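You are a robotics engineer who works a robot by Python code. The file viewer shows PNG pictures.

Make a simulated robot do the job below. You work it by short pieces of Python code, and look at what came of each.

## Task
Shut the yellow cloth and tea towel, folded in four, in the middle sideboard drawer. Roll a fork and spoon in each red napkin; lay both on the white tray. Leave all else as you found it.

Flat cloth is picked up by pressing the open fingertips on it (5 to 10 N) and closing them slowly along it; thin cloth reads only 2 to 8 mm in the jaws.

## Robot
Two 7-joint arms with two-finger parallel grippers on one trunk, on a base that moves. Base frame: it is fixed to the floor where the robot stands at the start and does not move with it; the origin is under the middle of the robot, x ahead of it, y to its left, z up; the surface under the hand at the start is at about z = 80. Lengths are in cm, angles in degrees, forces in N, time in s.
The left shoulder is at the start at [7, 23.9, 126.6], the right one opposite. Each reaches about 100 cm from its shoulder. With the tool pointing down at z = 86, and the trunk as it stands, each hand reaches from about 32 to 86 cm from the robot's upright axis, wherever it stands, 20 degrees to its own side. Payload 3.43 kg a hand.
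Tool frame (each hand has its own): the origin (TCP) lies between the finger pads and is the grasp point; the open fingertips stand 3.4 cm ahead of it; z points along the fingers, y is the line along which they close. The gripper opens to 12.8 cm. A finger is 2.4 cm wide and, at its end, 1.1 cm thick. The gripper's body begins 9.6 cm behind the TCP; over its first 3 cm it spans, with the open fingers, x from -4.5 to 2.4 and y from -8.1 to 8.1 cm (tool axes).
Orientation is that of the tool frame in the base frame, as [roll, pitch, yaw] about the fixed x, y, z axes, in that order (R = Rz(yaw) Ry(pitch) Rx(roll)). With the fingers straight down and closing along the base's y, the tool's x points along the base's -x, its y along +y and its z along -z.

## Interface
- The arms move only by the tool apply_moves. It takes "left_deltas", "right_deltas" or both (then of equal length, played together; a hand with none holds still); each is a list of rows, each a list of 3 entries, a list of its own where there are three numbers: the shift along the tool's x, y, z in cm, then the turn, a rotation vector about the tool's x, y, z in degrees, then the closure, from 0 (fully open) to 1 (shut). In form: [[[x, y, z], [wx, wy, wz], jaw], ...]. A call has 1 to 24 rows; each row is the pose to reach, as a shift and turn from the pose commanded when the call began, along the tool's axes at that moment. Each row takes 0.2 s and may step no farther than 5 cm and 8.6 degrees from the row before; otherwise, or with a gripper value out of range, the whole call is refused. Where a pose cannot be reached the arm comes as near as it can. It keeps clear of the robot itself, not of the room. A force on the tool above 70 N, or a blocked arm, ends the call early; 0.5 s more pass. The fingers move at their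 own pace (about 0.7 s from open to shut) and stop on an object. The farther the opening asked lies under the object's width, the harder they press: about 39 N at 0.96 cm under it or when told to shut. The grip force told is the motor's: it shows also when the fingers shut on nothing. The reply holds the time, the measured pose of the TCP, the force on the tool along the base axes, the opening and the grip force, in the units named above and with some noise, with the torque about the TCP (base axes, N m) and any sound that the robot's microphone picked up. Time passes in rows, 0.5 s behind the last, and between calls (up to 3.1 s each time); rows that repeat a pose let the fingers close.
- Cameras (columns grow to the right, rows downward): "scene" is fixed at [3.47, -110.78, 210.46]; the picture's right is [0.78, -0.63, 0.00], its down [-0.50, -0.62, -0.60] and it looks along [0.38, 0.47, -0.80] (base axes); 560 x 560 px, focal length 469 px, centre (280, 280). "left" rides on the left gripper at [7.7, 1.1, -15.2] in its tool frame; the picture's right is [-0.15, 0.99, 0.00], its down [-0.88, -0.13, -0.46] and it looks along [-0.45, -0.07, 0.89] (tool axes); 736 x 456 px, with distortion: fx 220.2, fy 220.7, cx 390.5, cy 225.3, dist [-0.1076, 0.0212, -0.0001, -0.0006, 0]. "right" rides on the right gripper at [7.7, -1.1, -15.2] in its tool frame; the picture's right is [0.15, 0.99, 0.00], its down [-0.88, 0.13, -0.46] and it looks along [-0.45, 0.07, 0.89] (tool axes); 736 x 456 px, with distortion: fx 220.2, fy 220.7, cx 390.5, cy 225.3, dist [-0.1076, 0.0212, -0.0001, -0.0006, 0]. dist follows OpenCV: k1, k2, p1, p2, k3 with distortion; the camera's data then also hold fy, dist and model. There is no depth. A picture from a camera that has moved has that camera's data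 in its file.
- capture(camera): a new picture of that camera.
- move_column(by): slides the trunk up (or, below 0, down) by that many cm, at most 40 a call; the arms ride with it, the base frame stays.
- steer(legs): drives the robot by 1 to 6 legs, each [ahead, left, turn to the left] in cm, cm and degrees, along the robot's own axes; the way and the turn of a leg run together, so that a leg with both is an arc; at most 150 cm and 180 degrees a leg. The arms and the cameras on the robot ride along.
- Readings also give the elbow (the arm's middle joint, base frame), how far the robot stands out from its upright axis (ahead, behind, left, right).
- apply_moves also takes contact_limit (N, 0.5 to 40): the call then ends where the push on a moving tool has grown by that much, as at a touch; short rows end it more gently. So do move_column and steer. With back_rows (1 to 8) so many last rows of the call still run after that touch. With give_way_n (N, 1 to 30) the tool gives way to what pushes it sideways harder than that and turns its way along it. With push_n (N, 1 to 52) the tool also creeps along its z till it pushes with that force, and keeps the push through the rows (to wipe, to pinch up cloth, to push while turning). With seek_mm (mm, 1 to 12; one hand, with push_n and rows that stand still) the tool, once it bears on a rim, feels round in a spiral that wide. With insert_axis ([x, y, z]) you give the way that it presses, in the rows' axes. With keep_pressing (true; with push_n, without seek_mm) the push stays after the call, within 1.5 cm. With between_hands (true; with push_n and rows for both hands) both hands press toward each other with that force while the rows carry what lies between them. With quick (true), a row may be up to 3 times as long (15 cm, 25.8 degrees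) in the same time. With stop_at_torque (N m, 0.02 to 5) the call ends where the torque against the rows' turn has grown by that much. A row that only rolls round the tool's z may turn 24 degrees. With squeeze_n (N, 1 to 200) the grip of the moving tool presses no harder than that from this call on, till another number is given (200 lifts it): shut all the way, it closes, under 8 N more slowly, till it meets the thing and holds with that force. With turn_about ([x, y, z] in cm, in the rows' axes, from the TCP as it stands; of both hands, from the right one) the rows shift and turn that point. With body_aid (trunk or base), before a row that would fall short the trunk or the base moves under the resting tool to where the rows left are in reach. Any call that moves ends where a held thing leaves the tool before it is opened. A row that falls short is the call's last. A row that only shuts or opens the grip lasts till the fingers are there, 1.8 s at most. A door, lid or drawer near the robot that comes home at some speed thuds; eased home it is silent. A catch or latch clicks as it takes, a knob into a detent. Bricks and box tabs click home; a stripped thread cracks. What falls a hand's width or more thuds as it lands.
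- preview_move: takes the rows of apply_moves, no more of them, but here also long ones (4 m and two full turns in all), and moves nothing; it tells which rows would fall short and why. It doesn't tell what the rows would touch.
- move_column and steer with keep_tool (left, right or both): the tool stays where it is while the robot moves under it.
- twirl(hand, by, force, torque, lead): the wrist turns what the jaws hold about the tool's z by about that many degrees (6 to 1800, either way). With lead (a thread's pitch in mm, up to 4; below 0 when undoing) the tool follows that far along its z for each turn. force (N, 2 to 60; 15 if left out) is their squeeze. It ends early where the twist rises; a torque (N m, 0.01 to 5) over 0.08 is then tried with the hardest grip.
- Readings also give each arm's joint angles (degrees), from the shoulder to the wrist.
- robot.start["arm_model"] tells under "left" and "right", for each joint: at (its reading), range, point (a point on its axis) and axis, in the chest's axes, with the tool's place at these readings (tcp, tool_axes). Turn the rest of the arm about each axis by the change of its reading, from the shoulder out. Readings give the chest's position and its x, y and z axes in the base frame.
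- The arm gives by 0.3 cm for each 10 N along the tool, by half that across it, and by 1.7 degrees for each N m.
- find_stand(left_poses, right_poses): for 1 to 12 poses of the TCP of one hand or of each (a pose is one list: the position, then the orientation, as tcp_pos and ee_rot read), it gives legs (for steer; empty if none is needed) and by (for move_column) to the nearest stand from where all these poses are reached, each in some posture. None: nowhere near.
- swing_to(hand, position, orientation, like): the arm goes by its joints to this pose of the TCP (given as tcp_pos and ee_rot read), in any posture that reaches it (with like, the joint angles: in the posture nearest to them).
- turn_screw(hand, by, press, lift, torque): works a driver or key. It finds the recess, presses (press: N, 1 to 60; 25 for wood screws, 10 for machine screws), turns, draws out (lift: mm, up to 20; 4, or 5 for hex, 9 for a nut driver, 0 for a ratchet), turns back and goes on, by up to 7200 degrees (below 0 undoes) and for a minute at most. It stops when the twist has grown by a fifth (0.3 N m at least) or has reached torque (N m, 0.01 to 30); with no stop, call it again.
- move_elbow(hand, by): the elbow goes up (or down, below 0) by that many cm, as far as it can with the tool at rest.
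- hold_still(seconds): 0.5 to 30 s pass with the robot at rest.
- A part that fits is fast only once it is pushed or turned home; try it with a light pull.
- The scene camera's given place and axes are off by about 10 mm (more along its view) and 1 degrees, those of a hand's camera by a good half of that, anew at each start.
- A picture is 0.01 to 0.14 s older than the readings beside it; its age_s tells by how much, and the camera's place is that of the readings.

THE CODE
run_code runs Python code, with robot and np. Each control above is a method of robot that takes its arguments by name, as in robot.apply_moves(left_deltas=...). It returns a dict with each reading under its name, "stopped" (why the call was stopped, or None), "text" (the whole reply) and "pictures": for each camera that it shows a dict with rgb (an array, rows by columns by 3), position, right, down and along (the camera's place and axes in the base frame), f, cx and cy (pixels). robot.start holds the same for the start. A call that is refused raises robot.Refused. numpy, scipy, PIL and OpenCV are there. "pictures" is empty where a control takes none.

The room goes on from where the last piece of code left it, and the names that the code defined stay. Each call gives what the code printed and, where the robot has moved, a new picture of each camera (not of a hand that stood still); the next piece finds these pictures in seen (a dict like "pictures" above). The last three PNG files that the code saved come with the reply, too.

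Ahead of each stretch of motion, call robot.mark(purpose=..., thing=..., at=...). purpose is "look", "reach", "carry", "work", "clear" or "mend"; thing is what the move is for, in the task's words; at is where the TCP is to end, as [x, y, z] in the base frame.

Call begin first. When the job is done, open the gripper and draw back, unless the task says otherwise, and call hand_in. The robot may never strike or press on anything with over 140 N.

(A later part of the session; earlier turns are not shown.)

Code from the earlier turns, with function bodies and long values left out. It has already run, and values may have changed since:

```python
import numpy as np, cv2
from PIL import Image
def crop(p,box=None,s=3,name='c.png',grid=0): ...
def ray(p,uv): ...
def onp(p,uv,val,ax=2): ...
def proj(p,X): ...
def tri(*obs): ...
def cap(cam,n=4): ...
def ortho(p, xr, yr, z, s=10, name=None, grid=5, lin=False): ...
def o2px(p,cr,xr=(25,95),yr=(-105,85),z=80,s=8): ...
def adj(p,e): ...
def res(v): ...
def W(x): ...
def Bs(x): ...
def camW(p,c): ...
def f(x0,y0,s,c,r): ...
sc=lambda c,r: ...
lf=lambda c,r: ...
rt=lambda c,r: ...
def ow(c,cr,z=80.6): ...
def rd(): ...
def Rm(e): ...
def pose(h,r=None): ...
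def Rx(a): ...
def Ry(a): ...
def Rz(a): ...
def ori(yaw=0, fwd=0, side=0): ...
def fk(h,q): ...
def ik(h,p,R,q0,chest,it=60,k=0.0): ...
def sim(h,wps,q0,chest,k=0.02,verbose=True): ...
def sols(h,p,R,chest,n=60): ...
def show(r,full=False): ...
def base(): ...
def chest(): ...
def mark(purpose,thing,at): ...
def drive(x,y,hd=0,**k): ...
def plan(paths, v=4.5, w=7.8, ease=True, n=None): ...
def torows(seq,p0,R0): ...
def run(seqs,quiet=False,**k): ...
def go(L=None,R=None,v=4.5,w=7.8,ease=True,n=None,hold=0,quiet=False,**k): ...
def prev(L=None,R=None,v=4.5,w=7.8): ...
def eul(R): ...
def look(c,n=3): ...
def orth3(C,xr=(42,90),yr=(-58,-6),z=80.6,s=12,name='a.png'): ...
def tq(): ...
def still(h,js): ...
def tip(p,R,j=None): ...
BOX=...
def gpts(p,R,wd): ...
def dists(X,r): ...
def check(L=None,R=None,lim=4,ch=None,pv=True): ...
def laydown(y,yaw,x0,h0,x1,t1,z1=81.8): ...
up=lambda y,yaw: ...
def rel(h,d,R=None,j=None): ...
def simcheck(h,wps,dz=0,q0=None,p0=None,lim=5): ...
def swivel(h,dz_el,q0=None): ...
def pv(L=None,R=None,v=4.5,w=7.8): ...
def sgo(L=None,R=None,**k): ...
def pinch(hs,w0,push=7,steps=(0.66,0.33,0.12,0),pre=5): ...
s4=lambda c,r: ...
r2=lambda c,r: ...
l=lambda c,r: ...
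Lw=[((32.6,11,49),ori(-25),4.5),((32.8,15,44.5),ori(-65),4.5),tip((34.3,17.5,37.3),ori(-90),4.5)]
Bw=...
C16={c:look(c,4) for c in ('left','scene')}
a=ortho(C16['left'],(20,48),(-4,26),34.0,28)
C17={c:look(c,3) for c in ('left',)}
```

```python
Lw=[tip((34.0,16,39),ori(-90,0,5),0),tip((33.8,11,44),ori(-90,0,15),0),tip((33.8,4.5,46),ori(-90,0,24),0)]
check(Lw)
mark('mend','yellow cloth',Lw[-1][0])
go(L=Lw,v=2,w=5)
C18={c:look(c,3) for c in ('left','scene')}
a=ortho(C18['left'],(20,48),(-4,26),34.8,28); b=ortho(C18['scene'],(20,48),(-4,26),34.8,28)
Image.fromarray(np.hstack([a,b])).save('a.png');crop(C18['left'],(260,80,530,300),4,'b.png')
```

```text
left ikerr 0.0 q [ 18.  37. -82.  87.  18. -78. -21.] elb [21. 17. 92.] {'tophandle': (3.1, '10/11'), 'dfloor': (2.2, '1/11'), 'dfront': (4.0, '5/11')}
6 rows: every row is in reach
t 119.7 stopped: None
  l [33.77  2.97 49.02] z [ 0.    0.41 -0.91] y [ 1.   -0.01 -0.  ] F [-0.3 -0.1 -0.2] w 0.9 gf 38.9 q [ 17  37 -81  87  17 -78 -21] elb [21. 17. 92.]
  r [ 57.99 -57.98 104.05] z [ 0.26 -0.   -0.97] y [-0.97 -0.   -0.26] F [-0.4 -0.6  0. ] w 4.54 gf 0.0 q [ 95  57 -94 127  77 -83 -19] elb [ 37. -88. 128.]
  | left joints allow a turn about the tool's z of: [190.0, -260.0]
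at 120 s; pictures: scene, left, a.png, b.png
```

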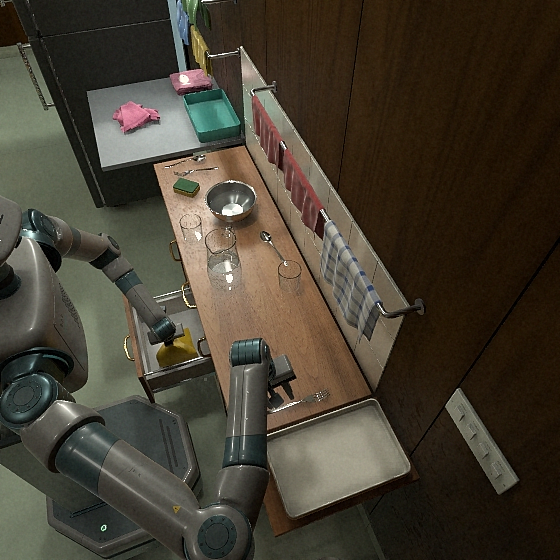

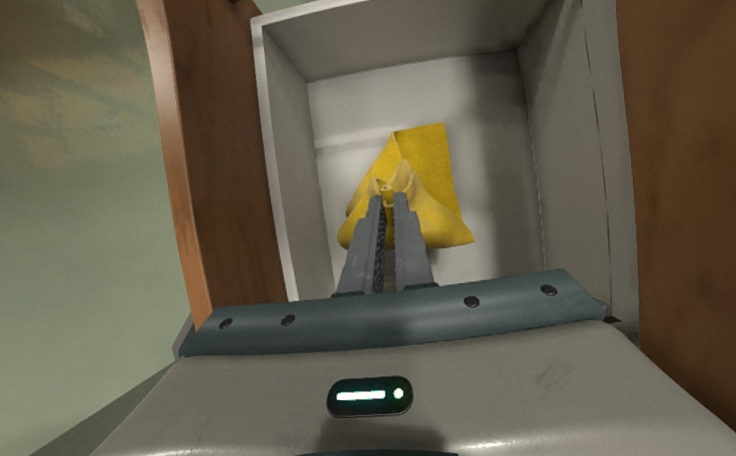

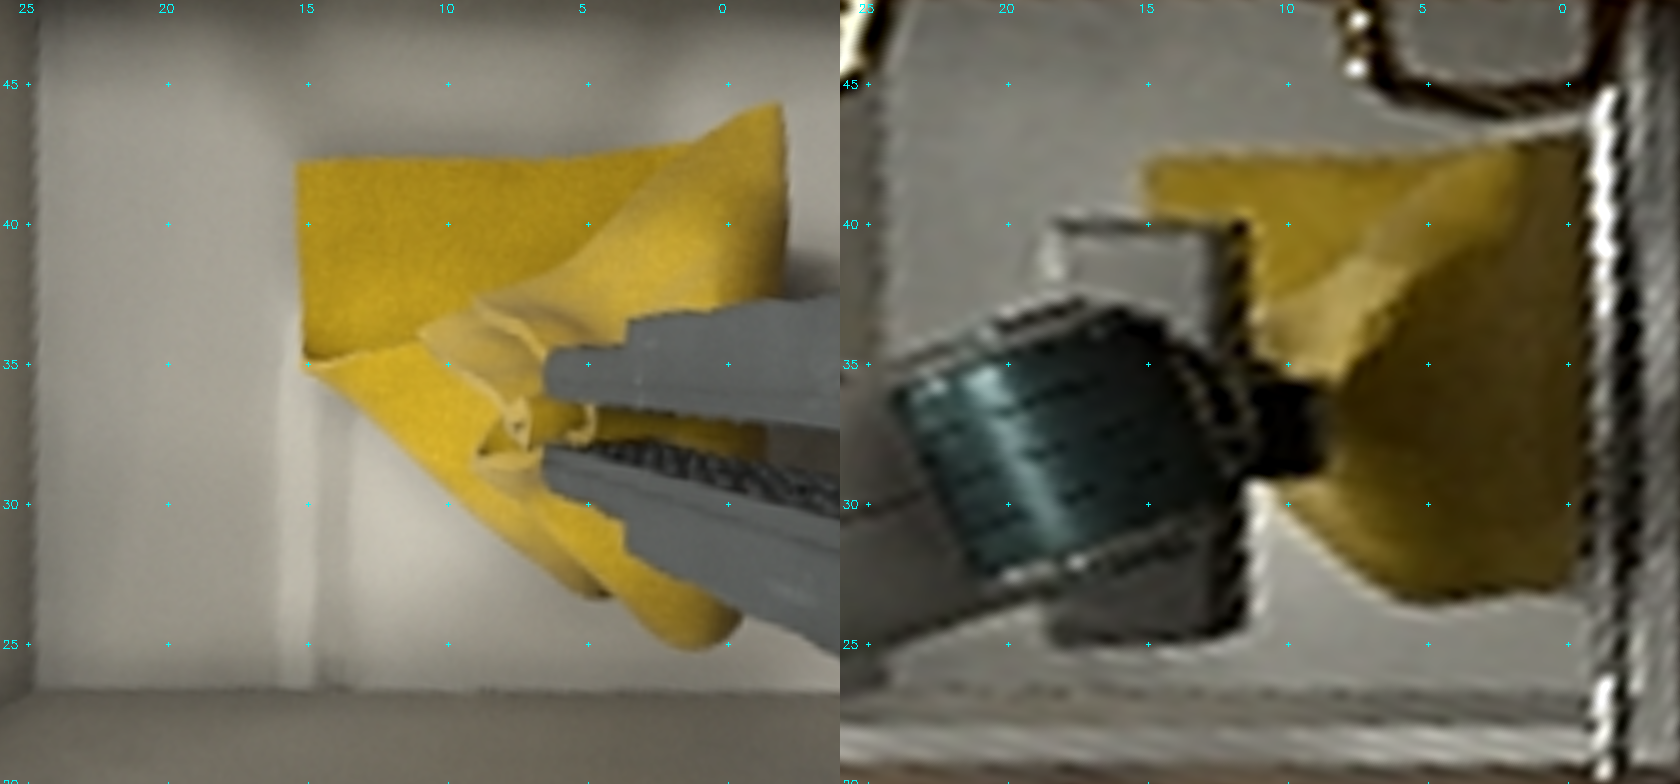

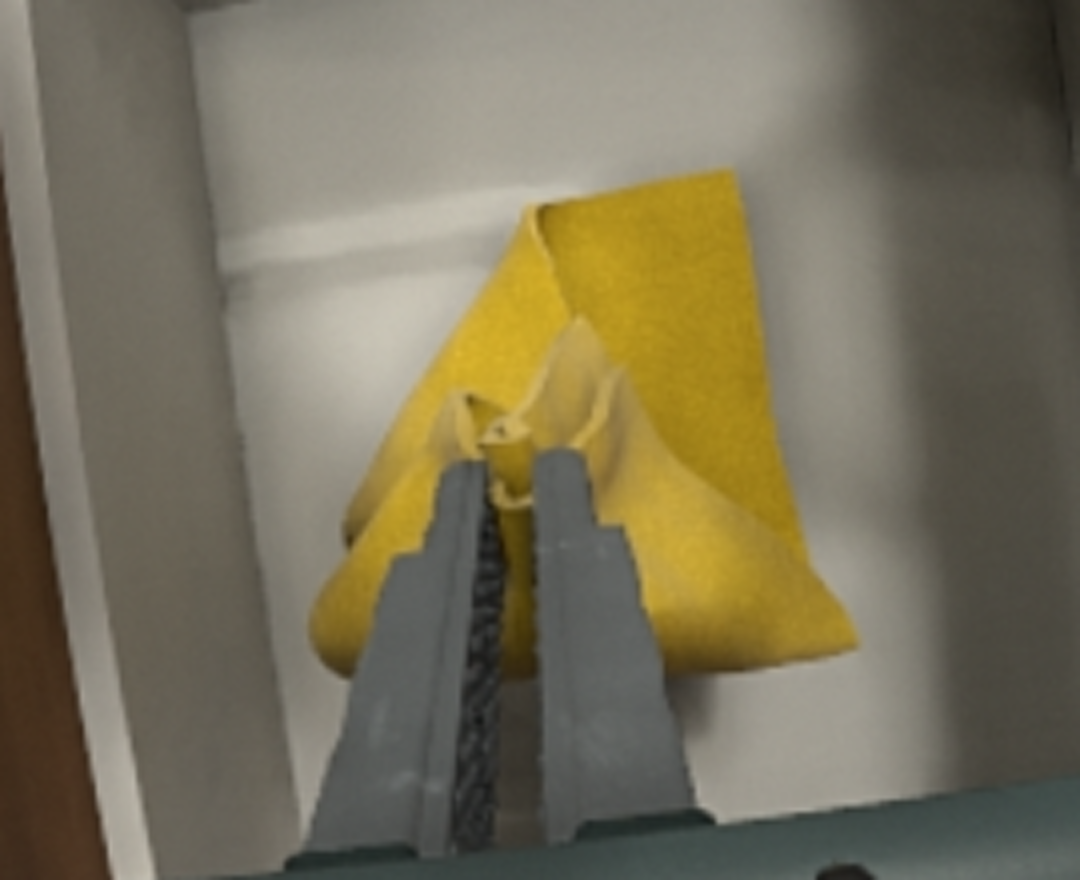

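```python
BOX['dfloor']=(21,55,-9,25,30,34.3)
Lw=[tip((32,7,55),ori(-90,0,10),0),tip((33.5,14,74),ori(-90),0),tip((36.5,17,98),ori(-90),0),tip((40,9,113),ori(-90),0),tip((44,-9,116),ori(-90),0),tip((53,-15,115),ori(-90),0),tip((58,-12,113.5),ori(-90),0)]
Rw=[(None,None,4.5)]*3+[((56,-66,108),ori(90,15),4.5),((54,-78,113),ori(90,15),4.5),(None,None,4.5),(None,None,4.5)]
check(Lw,Rw)
L2=[tip((58,-15.5,108.5),ori(-90,0,8),0),tip((58,-29,95.5),ori(-90,0,25),0),tip((57,-43,83),ori(-90,0,38),0)]
check(Lw+L2)
```

```text
left ikerr 0.0 q [  87.   35.  -63.  109.   97. -115.  -16.] elb [ 46.  16. 126.] {'tophandle': (1.6, '2/56')}
right ikerr 0.0 q [104.  82. -89. 119.  90. -90. -52.] elb [ 20. -96. 128.] {}
26 rows: every row is in reach
left ikerr 6.2 q [  67.  -23.  -95.   42.   59. -115.  -20.] elb [ 45. -26. 111.] {'tophandle': (1.6, '2/79'), 'top': (2.0, '79/79')}
36 rows: left hand would fall short: row 23, 24 (row 23: the arm would meet the other arm; short by 4.0 cm and 3.0 degrees; no clear posture reaches the last pose from here; it does with the base 0.0 cm ahead and -10.0 to the left; it does with the tool turned by [-25.0, -9.0, -13.0] degrees about the base axes; with body_aid the robot looks for a place from which the rows are in reach)
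at 120 s; pictures: scene
```

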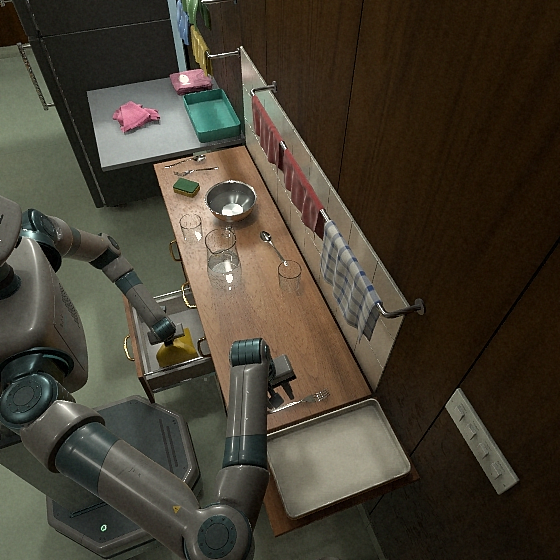

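```python
mark('mend','yellow cloth',Lw[-1][0])
go(Lw,Rw,v=3.6)
C19={c:look(c,3) for c in ('left','scene','right')}
crop(C19['scene'],(190,200,330,340),7,'a.png');crop(C19['left'],(280,100,500,300),4,'b.png')
```

```text
t 129.5 stopped: None
  l [ 58.04 -12.16 116.82] z [-0.    0.01 -1.  ] y [ 1.  0. -0.] F [ 0.3 -0.8  0.3] w 0.9 gf 39.2 q [ 100   39  -81  110  103 -102  -18] elb [ 45.  18. 133.]
  r [ 53.96 -78.   112.98] z [ 0.26 -0.   -0.97] y [-0.97 -0.   -0.26] F [-0.5 -0.8  0. ] w 4.54 gf 0.1 q [103  82 -88 120  90 -91 -51] elb [ 20. -96. 128.]
  | left joints allow a turn about the tool's z of: [150.0, -190.0]
  | right joints allow a turn about the tool's z of: [220.0, -120.0]
at 132 s; pictures: scene, right, left, a.png, b.png
```

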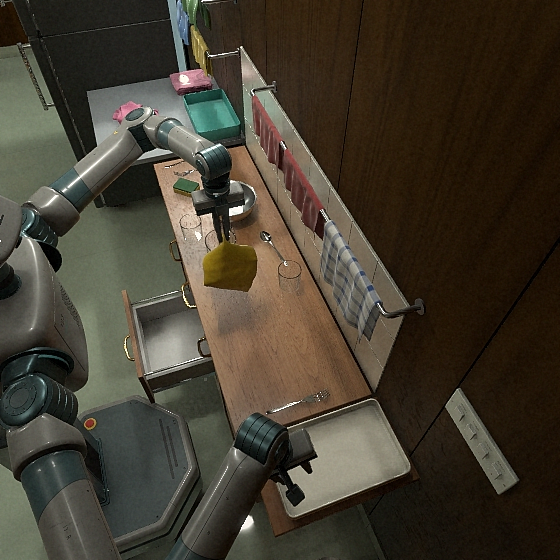

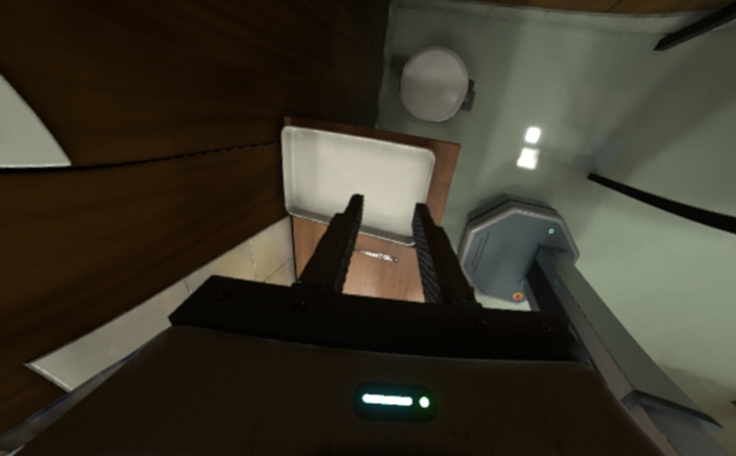

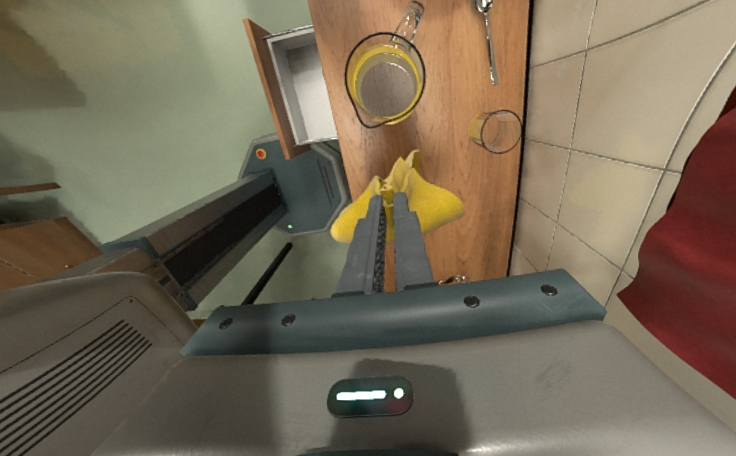

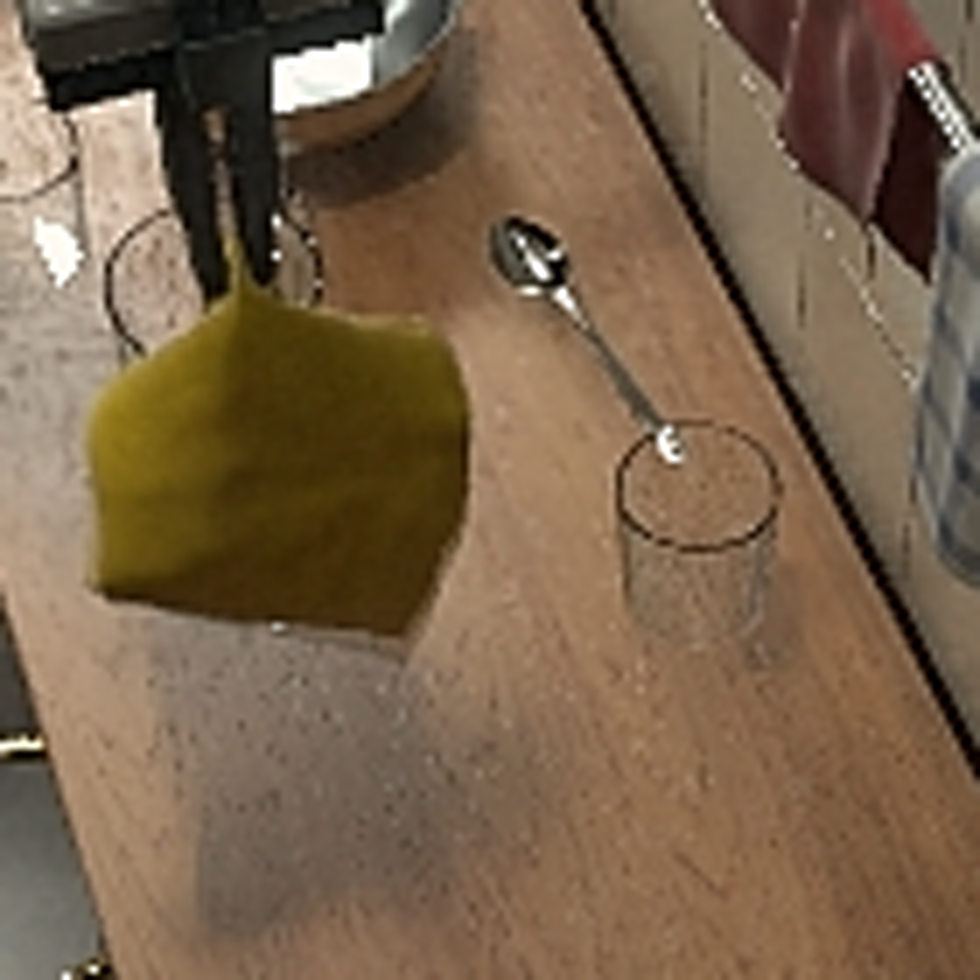

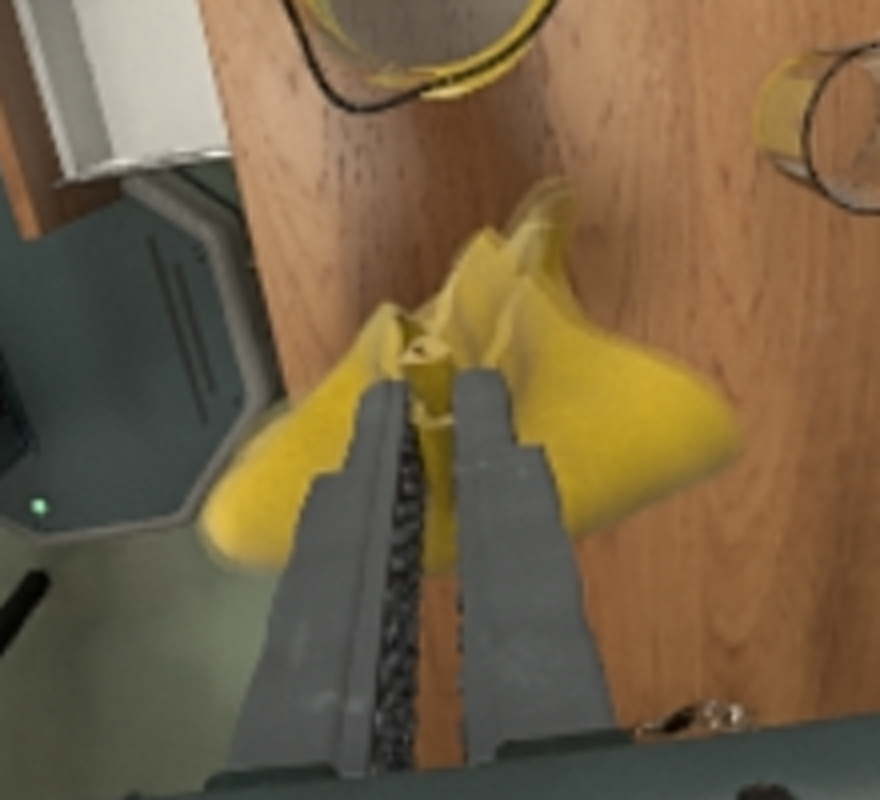

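```python
C20={c:look(c,5) for c in ('left','scene')}
def vortho(p,xr,zr,y,s=20):
    xs=np.arange(xr[0],xr[1],1/s); zs=np.arange(zr[1],zr[0],-1/s); X,Z=np.meshgrid(xs,zs)
    uv=proj(p,np.stack([X.ravel(),np.full(X.size,y),Z.ravel()],-1)).astype(np.float32)
    o=cv2.remap(p['rgb'],uv[:,0].reshape(X.shape),uv[:,1].reshape(X.shape),cv2.INTER_CUBIC).copy()
    for z in range(int(np.ceil(zr[0]/5))*5,int(zr[1])+1,5):
        cv2.putText(o,str(z),(2,int((zr[1]-z)*s)+4),0,0.4,(0,255,255),1)
        for x in range(int(np.ceil(xr[0]/5))*5,int(xr[1])+1,5):
            cv2.drawMarker(o,(int((x-xr[0])*s),int((zr[1]-z)*s)),(0,255,255),cv2.MARKER_CROSS,5,1); cv2.putText(o,str(x),(int((x-xr[0])*s)-8,12),0,0.4,(0,255,255),1)
    return o
def gam(im,g=0.6): return (255*(im/255.)**g).astype(np.uint8)
Image.fromarray(gam(vortho(C20['scene'],(42,76),(76,122),-13))).save('a.png')
crop(C20['left'],(310,130,480,260),7,'b.png')
```

```text
at 134 s; pictures: a.png, b.png
```

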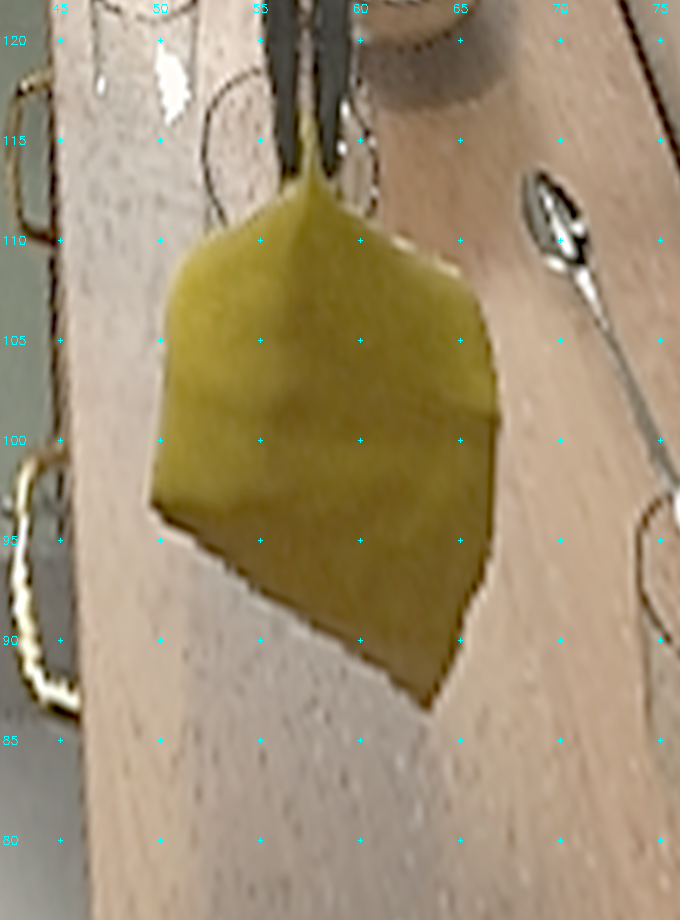

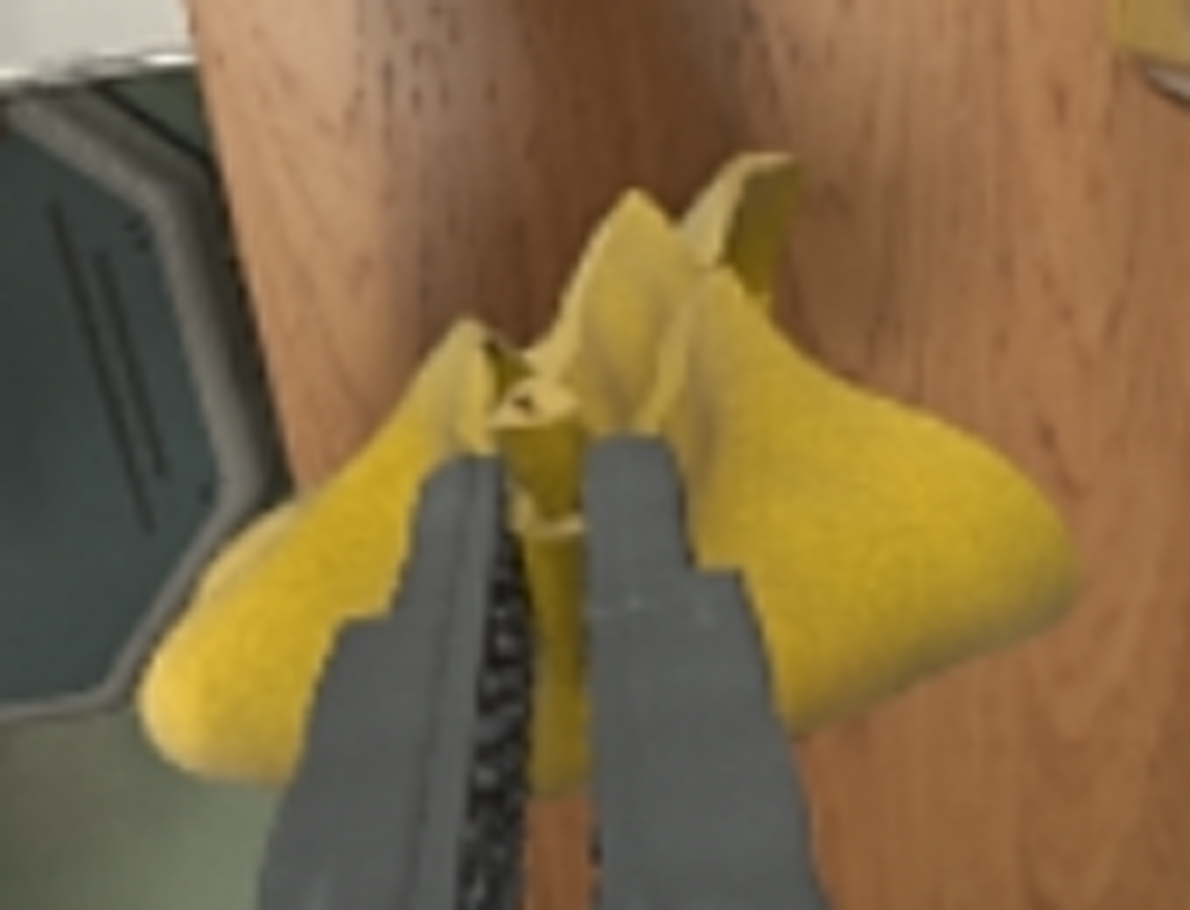

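```python
L2=[tip((58,-15,107.5),ori(-90,0,8),0),tip((58,-28,95.5),ori(-90,0,22),0),tip((57,-41.5,83),ori(-90,0,32),0)]
check(L2)
```

```text
left ikerr 0.0 q [  77.  -22. -109.   56.   82. -103.  -11.] elb [ 48. -25. 116.] {'top': (2.1, '24/24')}
11 rows: every row is in reach
at 134 s; pictures: scene
```

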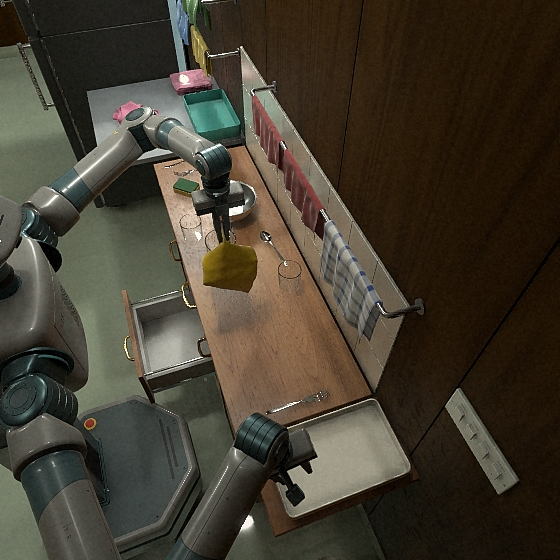

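```python
mark('mend','yellow cloth',L2[-1][0])
go(L2,v=2.5,w=5)
C21={c:look(c,4) for c in ('left','scene')}
crop(C21['left'],(270,30,530,260),5,'b.png'); ortho(C21['left'],(44,72),(-46,-8),81,28,'a.png')
```

```text
t 138.1 stopped: None
  l [ 57.02 -43.33  86.01] z [ 0.    0.53 -0.85] y [ 1. -0. -0.] F [-0.6  0.5  3. ] w 0.86 gf 39.5 q [  79  -22 -111   58   85 -101  -10] elb [ 48. -25. 118.]
  r [ 53.96 -77.97 112.99] z [ 0.26 -0.   -0.97] y [-0.97 -0.   -0.26] F [-0.4 -0.3  0.1] w 4.54 gf 0.0 q [103  82 -88 120  90 -91 -51] elb [ 20. -96. 128.]
  | left joints allow a turn about the tool's z of: [160.0, -180.0]
at 138 s; pictures: scene, left, b.png, a.png
```

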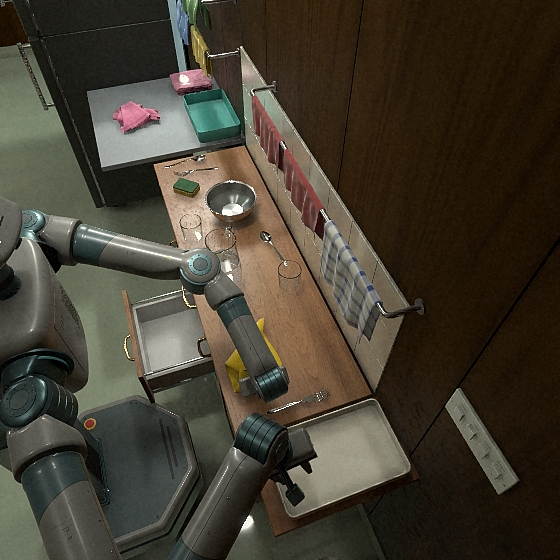

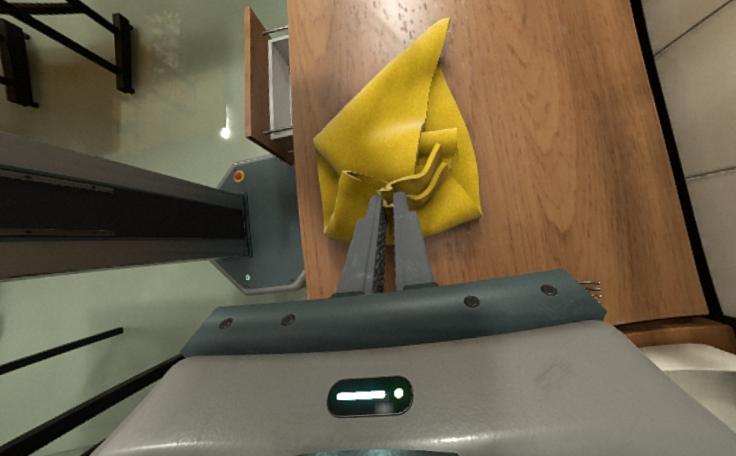

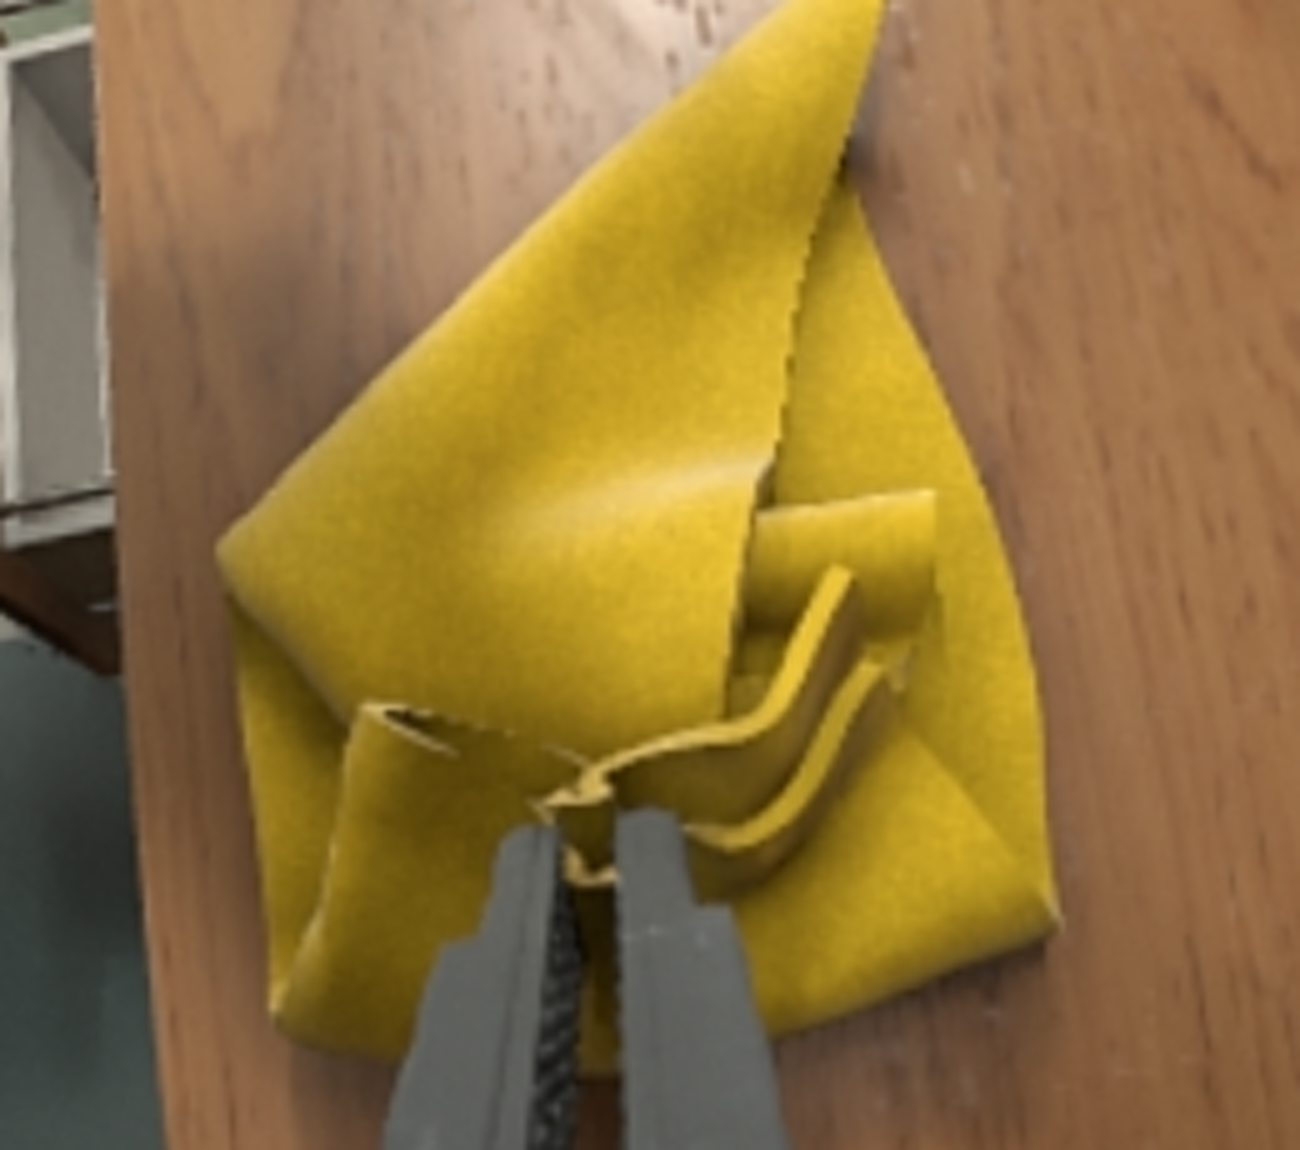

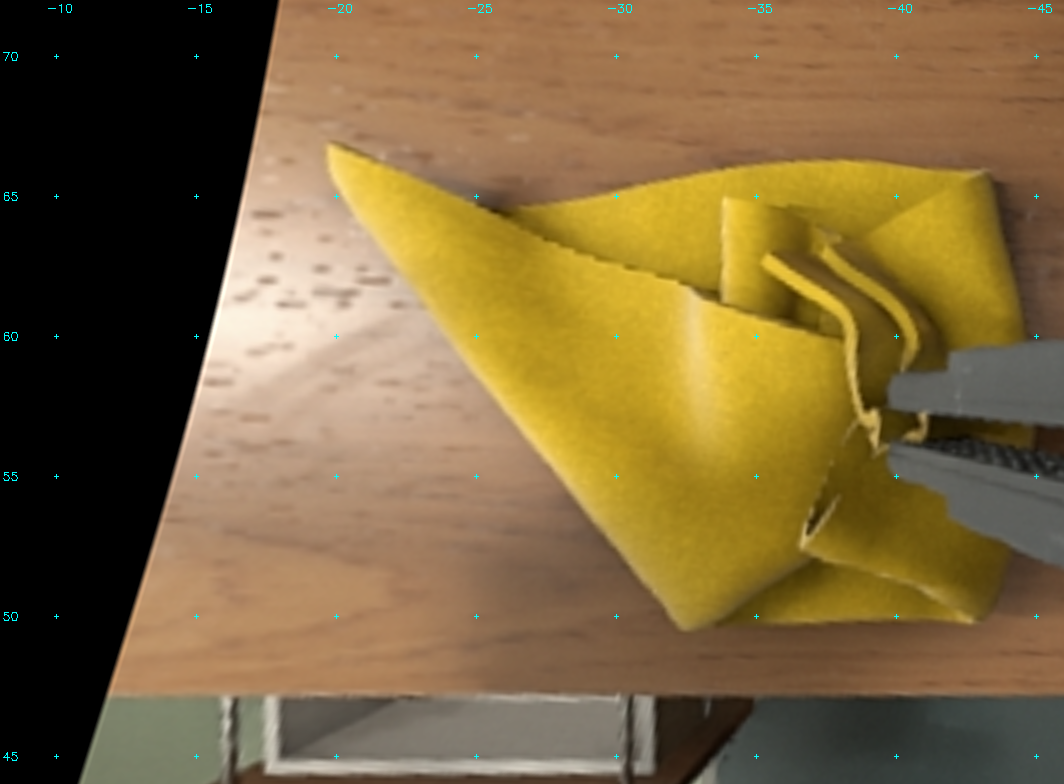

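```python
L3=[tip((57,-44.5,85),ori(-90,0,22),0),tip((57,-48,83),ori(-90,0,20),0)]
check(L3)
mark('mend','yellow cloth',L3[-1][0])
sgo(L3,v=1.5,w=4)
C22={c:look(c,3) for c in ('left',)}
crop(C22['left'],(270,30,530,260),5,'b.png')
```

```text
left ikerr 0.1 q [  78.  -23. -106.   55.   84.  -94.  -11.] elb [ 48. -26. 118.] {'top': (2.3, '6/6')}
4 rows: every row is in reach
t 140.0 stopped: None
  l [ 56.95 -49.2   86.21] z [ 0.    0.34 -0.94] y [1. 0. 0.] F [-0.3  0.4  3.2] w 0.86 gf 38.7 q [  78  -23 -106   56   84  -94  -10] elb [ 48. -26. 118.]
  r [ 53.95 -78.01 112.98] z [ 0.26 -0.   -0.97] y [-0.97 -0.   -0.26] F [-0.6 -0.4 -0.1] w 4.54 gf 0.0 q [103  82 -88 120  90 -91 -51] elb [ 20. -96. 128.]
  | left joints allow a turn about the tool's z of: [160.0, -180.0]
at 140 s; pictures: scene, left, b.png
```

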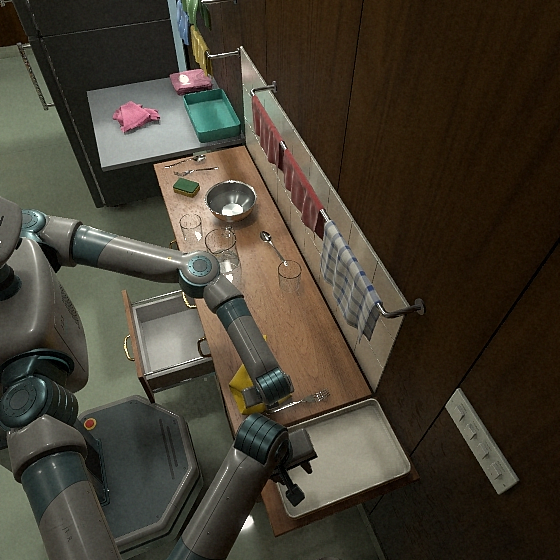

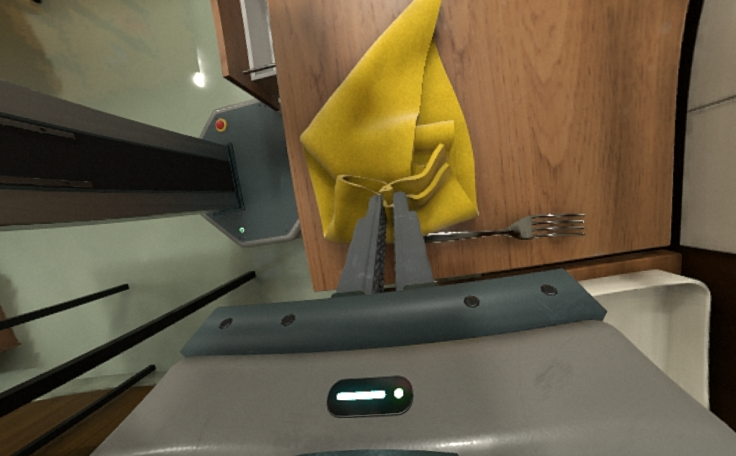

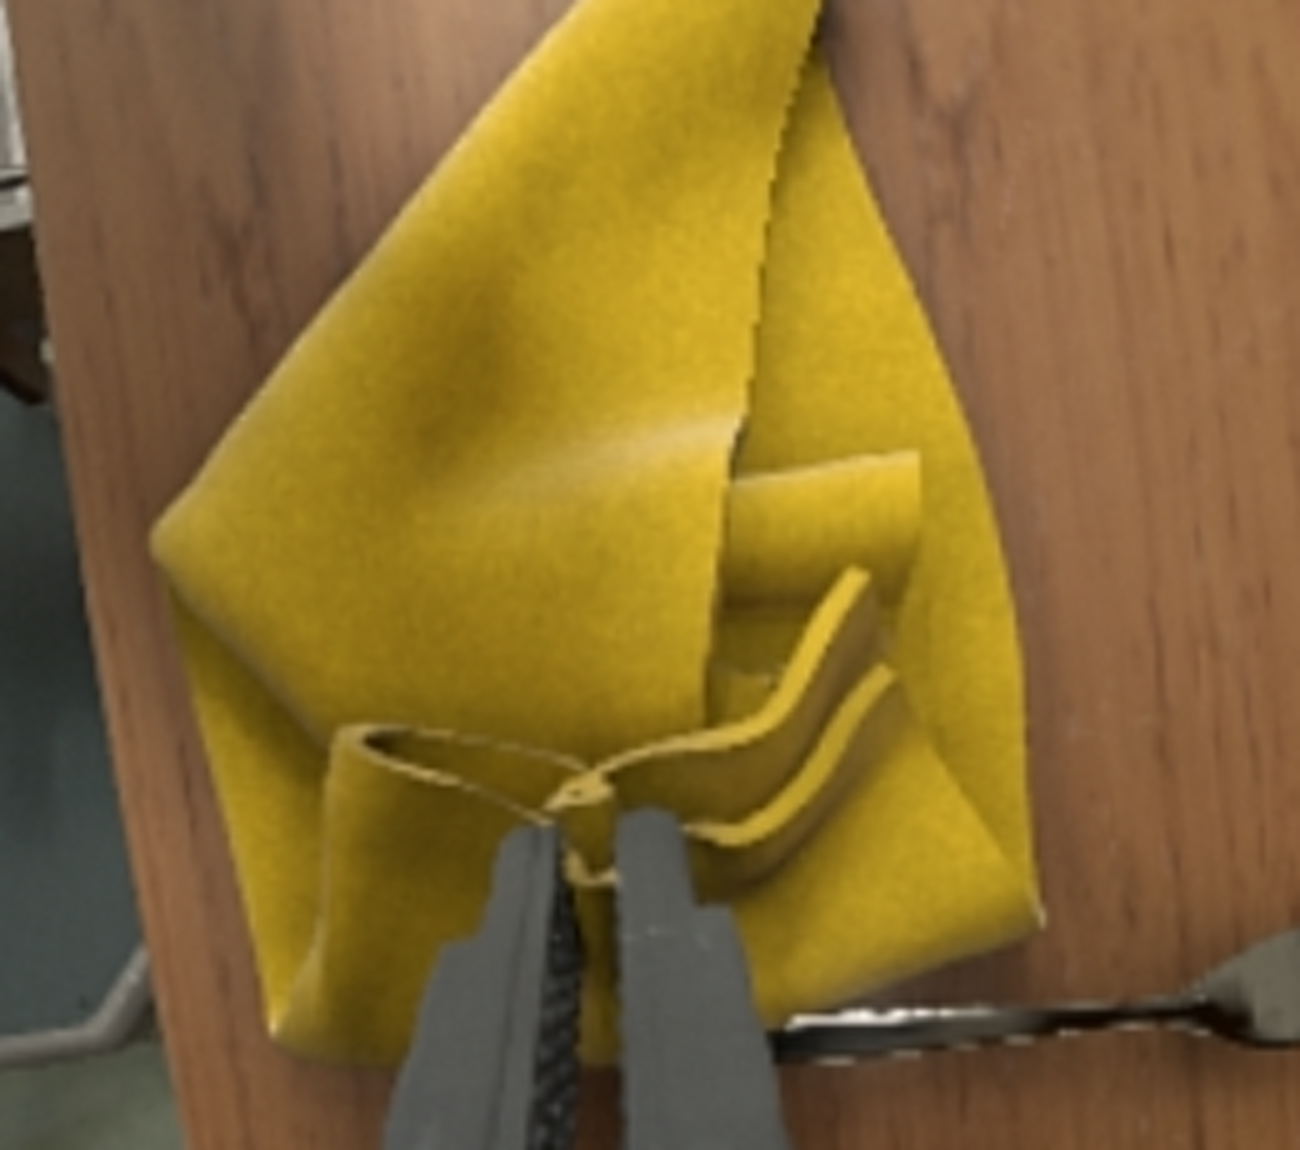

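```python
L3=[tip((57.3,-46.5,87.5),ori(-90,0,12),0),tip((58,-41,87.5),ori(-90,0,3),0),tip((58,-37,83.8),ori(-90,0,-3),0)]
check(L3)
mark('mend','yellow cloth',L3[-1][0])
sgo(L3,v=1.8,w=4,quiet=True)
go(L=[rel('left',(0,0,0.3),None,4)],n=2,quiet=True)
Lw=[tip((58,-37.5,88),ori(-90),4.5),tip((58,-42,93),ori(-50),5)]
sgo(Lw,v=3)
C23={c:look(c,3) for c in ('left','scene')}
Image.fromarray(np.hstack([ortho(C23[c],(44,72),(-55,-20),81,26) for c in C23])).save('a.png')
```

```text
left ikerr 0.0 q [ 78.   9. -99.  93.  78. -77.  -5.] elb [ 52.  -3. 117.] {'top': (3.3, '1/10')}
5 rows: every row is in reach
t 146.1 stopped: None
  l [ 57.93 -42.03  96.39] z [ 0. -0. -1.] y [0.77 0.64 0.  ] F [ 0.  -0.6  0. ] w 5.06 gf 0.1 q [ 86   1 -94  90  85 -86  38] elb [ 53.  -8. 123.]
  r [ 53.96 -78.03 112.96] z [ 0.26 -0.   -0.97] y [-0.97 -0.   -0.26] F [-0.2 -0.5  0. ] w 4.54 gf 0.1 q [103  82 -88 120  90 -91 -51] elb [ 20. -96. 128.]
  | left joints allow a turn about the tool's z of: [210.0, -130.0]
at 146 s; pictures: scene, left, a.png
```

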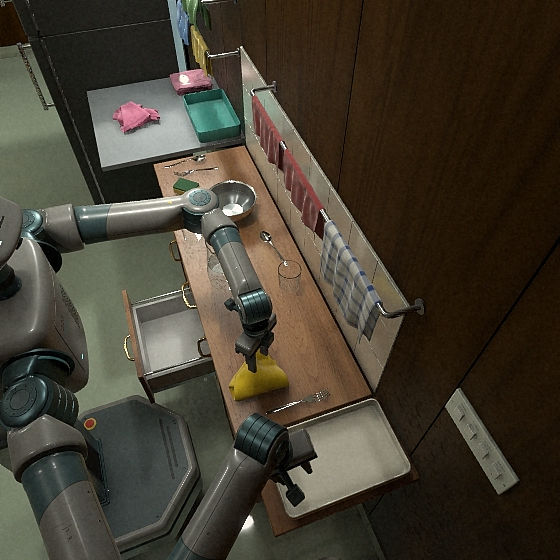

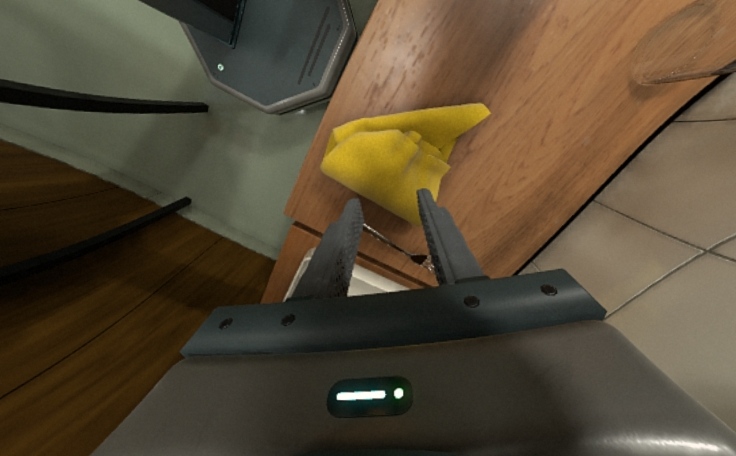

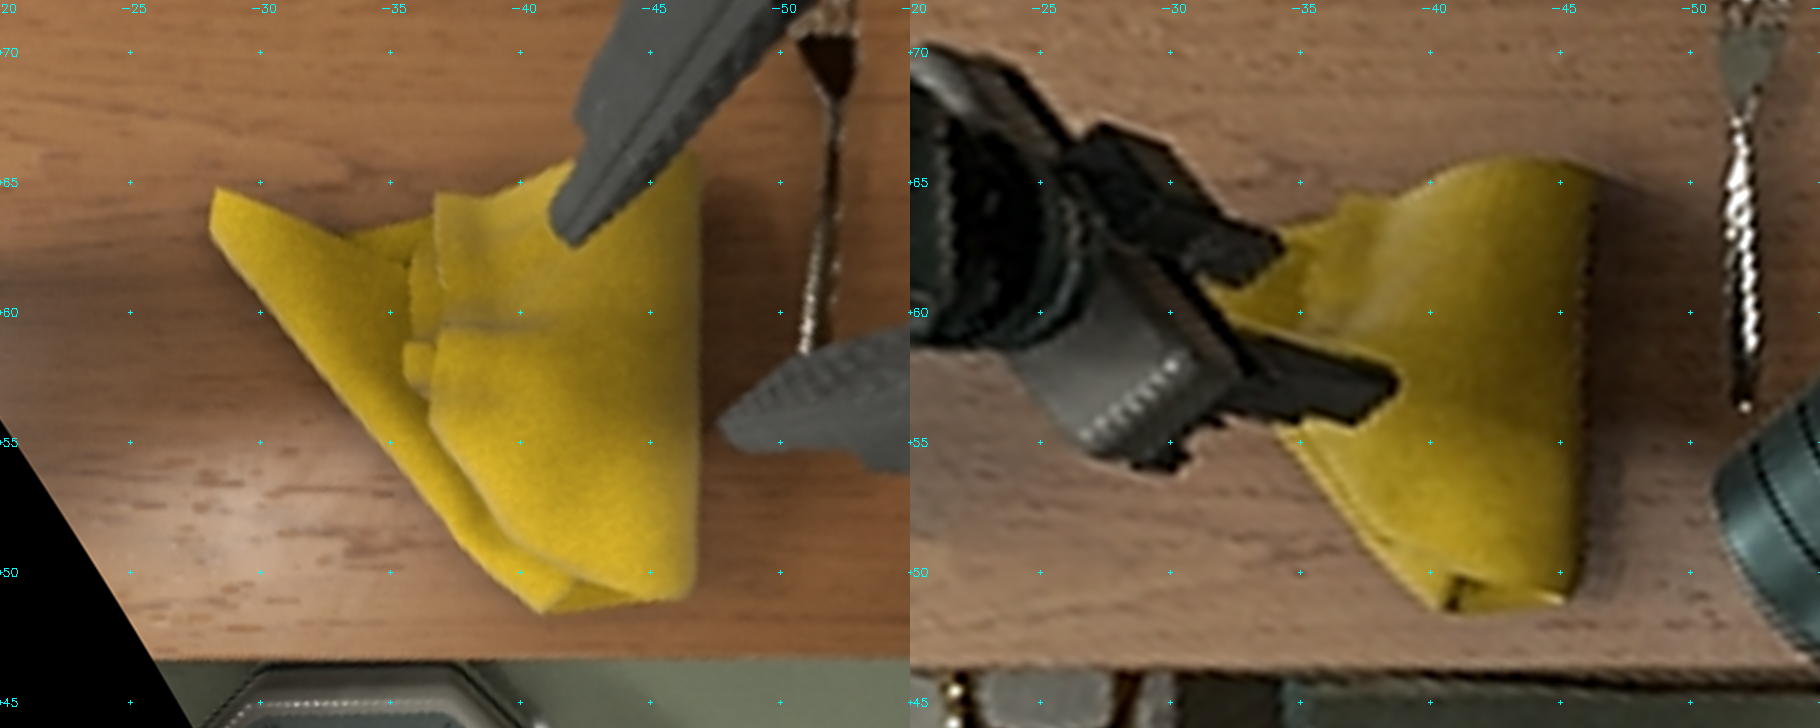

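```python
Lw=[tip((62,-33,89),ori(-95),5),tip((63.0,-30.0,81.2),ori(-120),5)]
check(Lw)
mark('mend','yellow cloth',Lw[-1][0])
sgo(Lw,quiet=True)
pinch(['left'],5,push=5,steps=(0.55,0.2,0),pre=5)
C24={c:look(c,3) for c in ('left',)}
crop(C24['left'],(270,100,530,320),5,'b.png')
```

```text
left ikerr 0.0 q [  79.   13. -102.   87.   80.  -75.  -45.] elb [ 52.   0. 117.] {'top': (0.9, '19/19')}
10 rows: every row is in reach
t 153.3 stopped: None
  l [ 63.02 -29.93  83.34] z [ 0. -0. -1.] y [ 0.87 -0.5   0.  ] F [-0.4  0.5  5.9] w 0.61 gf 22.6 q [  78   13 -102   86   79  -74  -45] elb [ 51.   1. 117.]
  r [ 53.94 -78.   112.98] z [ 0.26 -0.   -0.97] y [-0.97 -0.   -0.26] F [-0.4 -0.   0.2] w 4.54 gf 0.0 q [103  82 -88 120  90 -91 -51] elb [ 20. -96. 128.]
  | left joints allow a turn about the tool's z of: [120.0, -240.0]
at 154 s; pictures: scene, left, b.png
```

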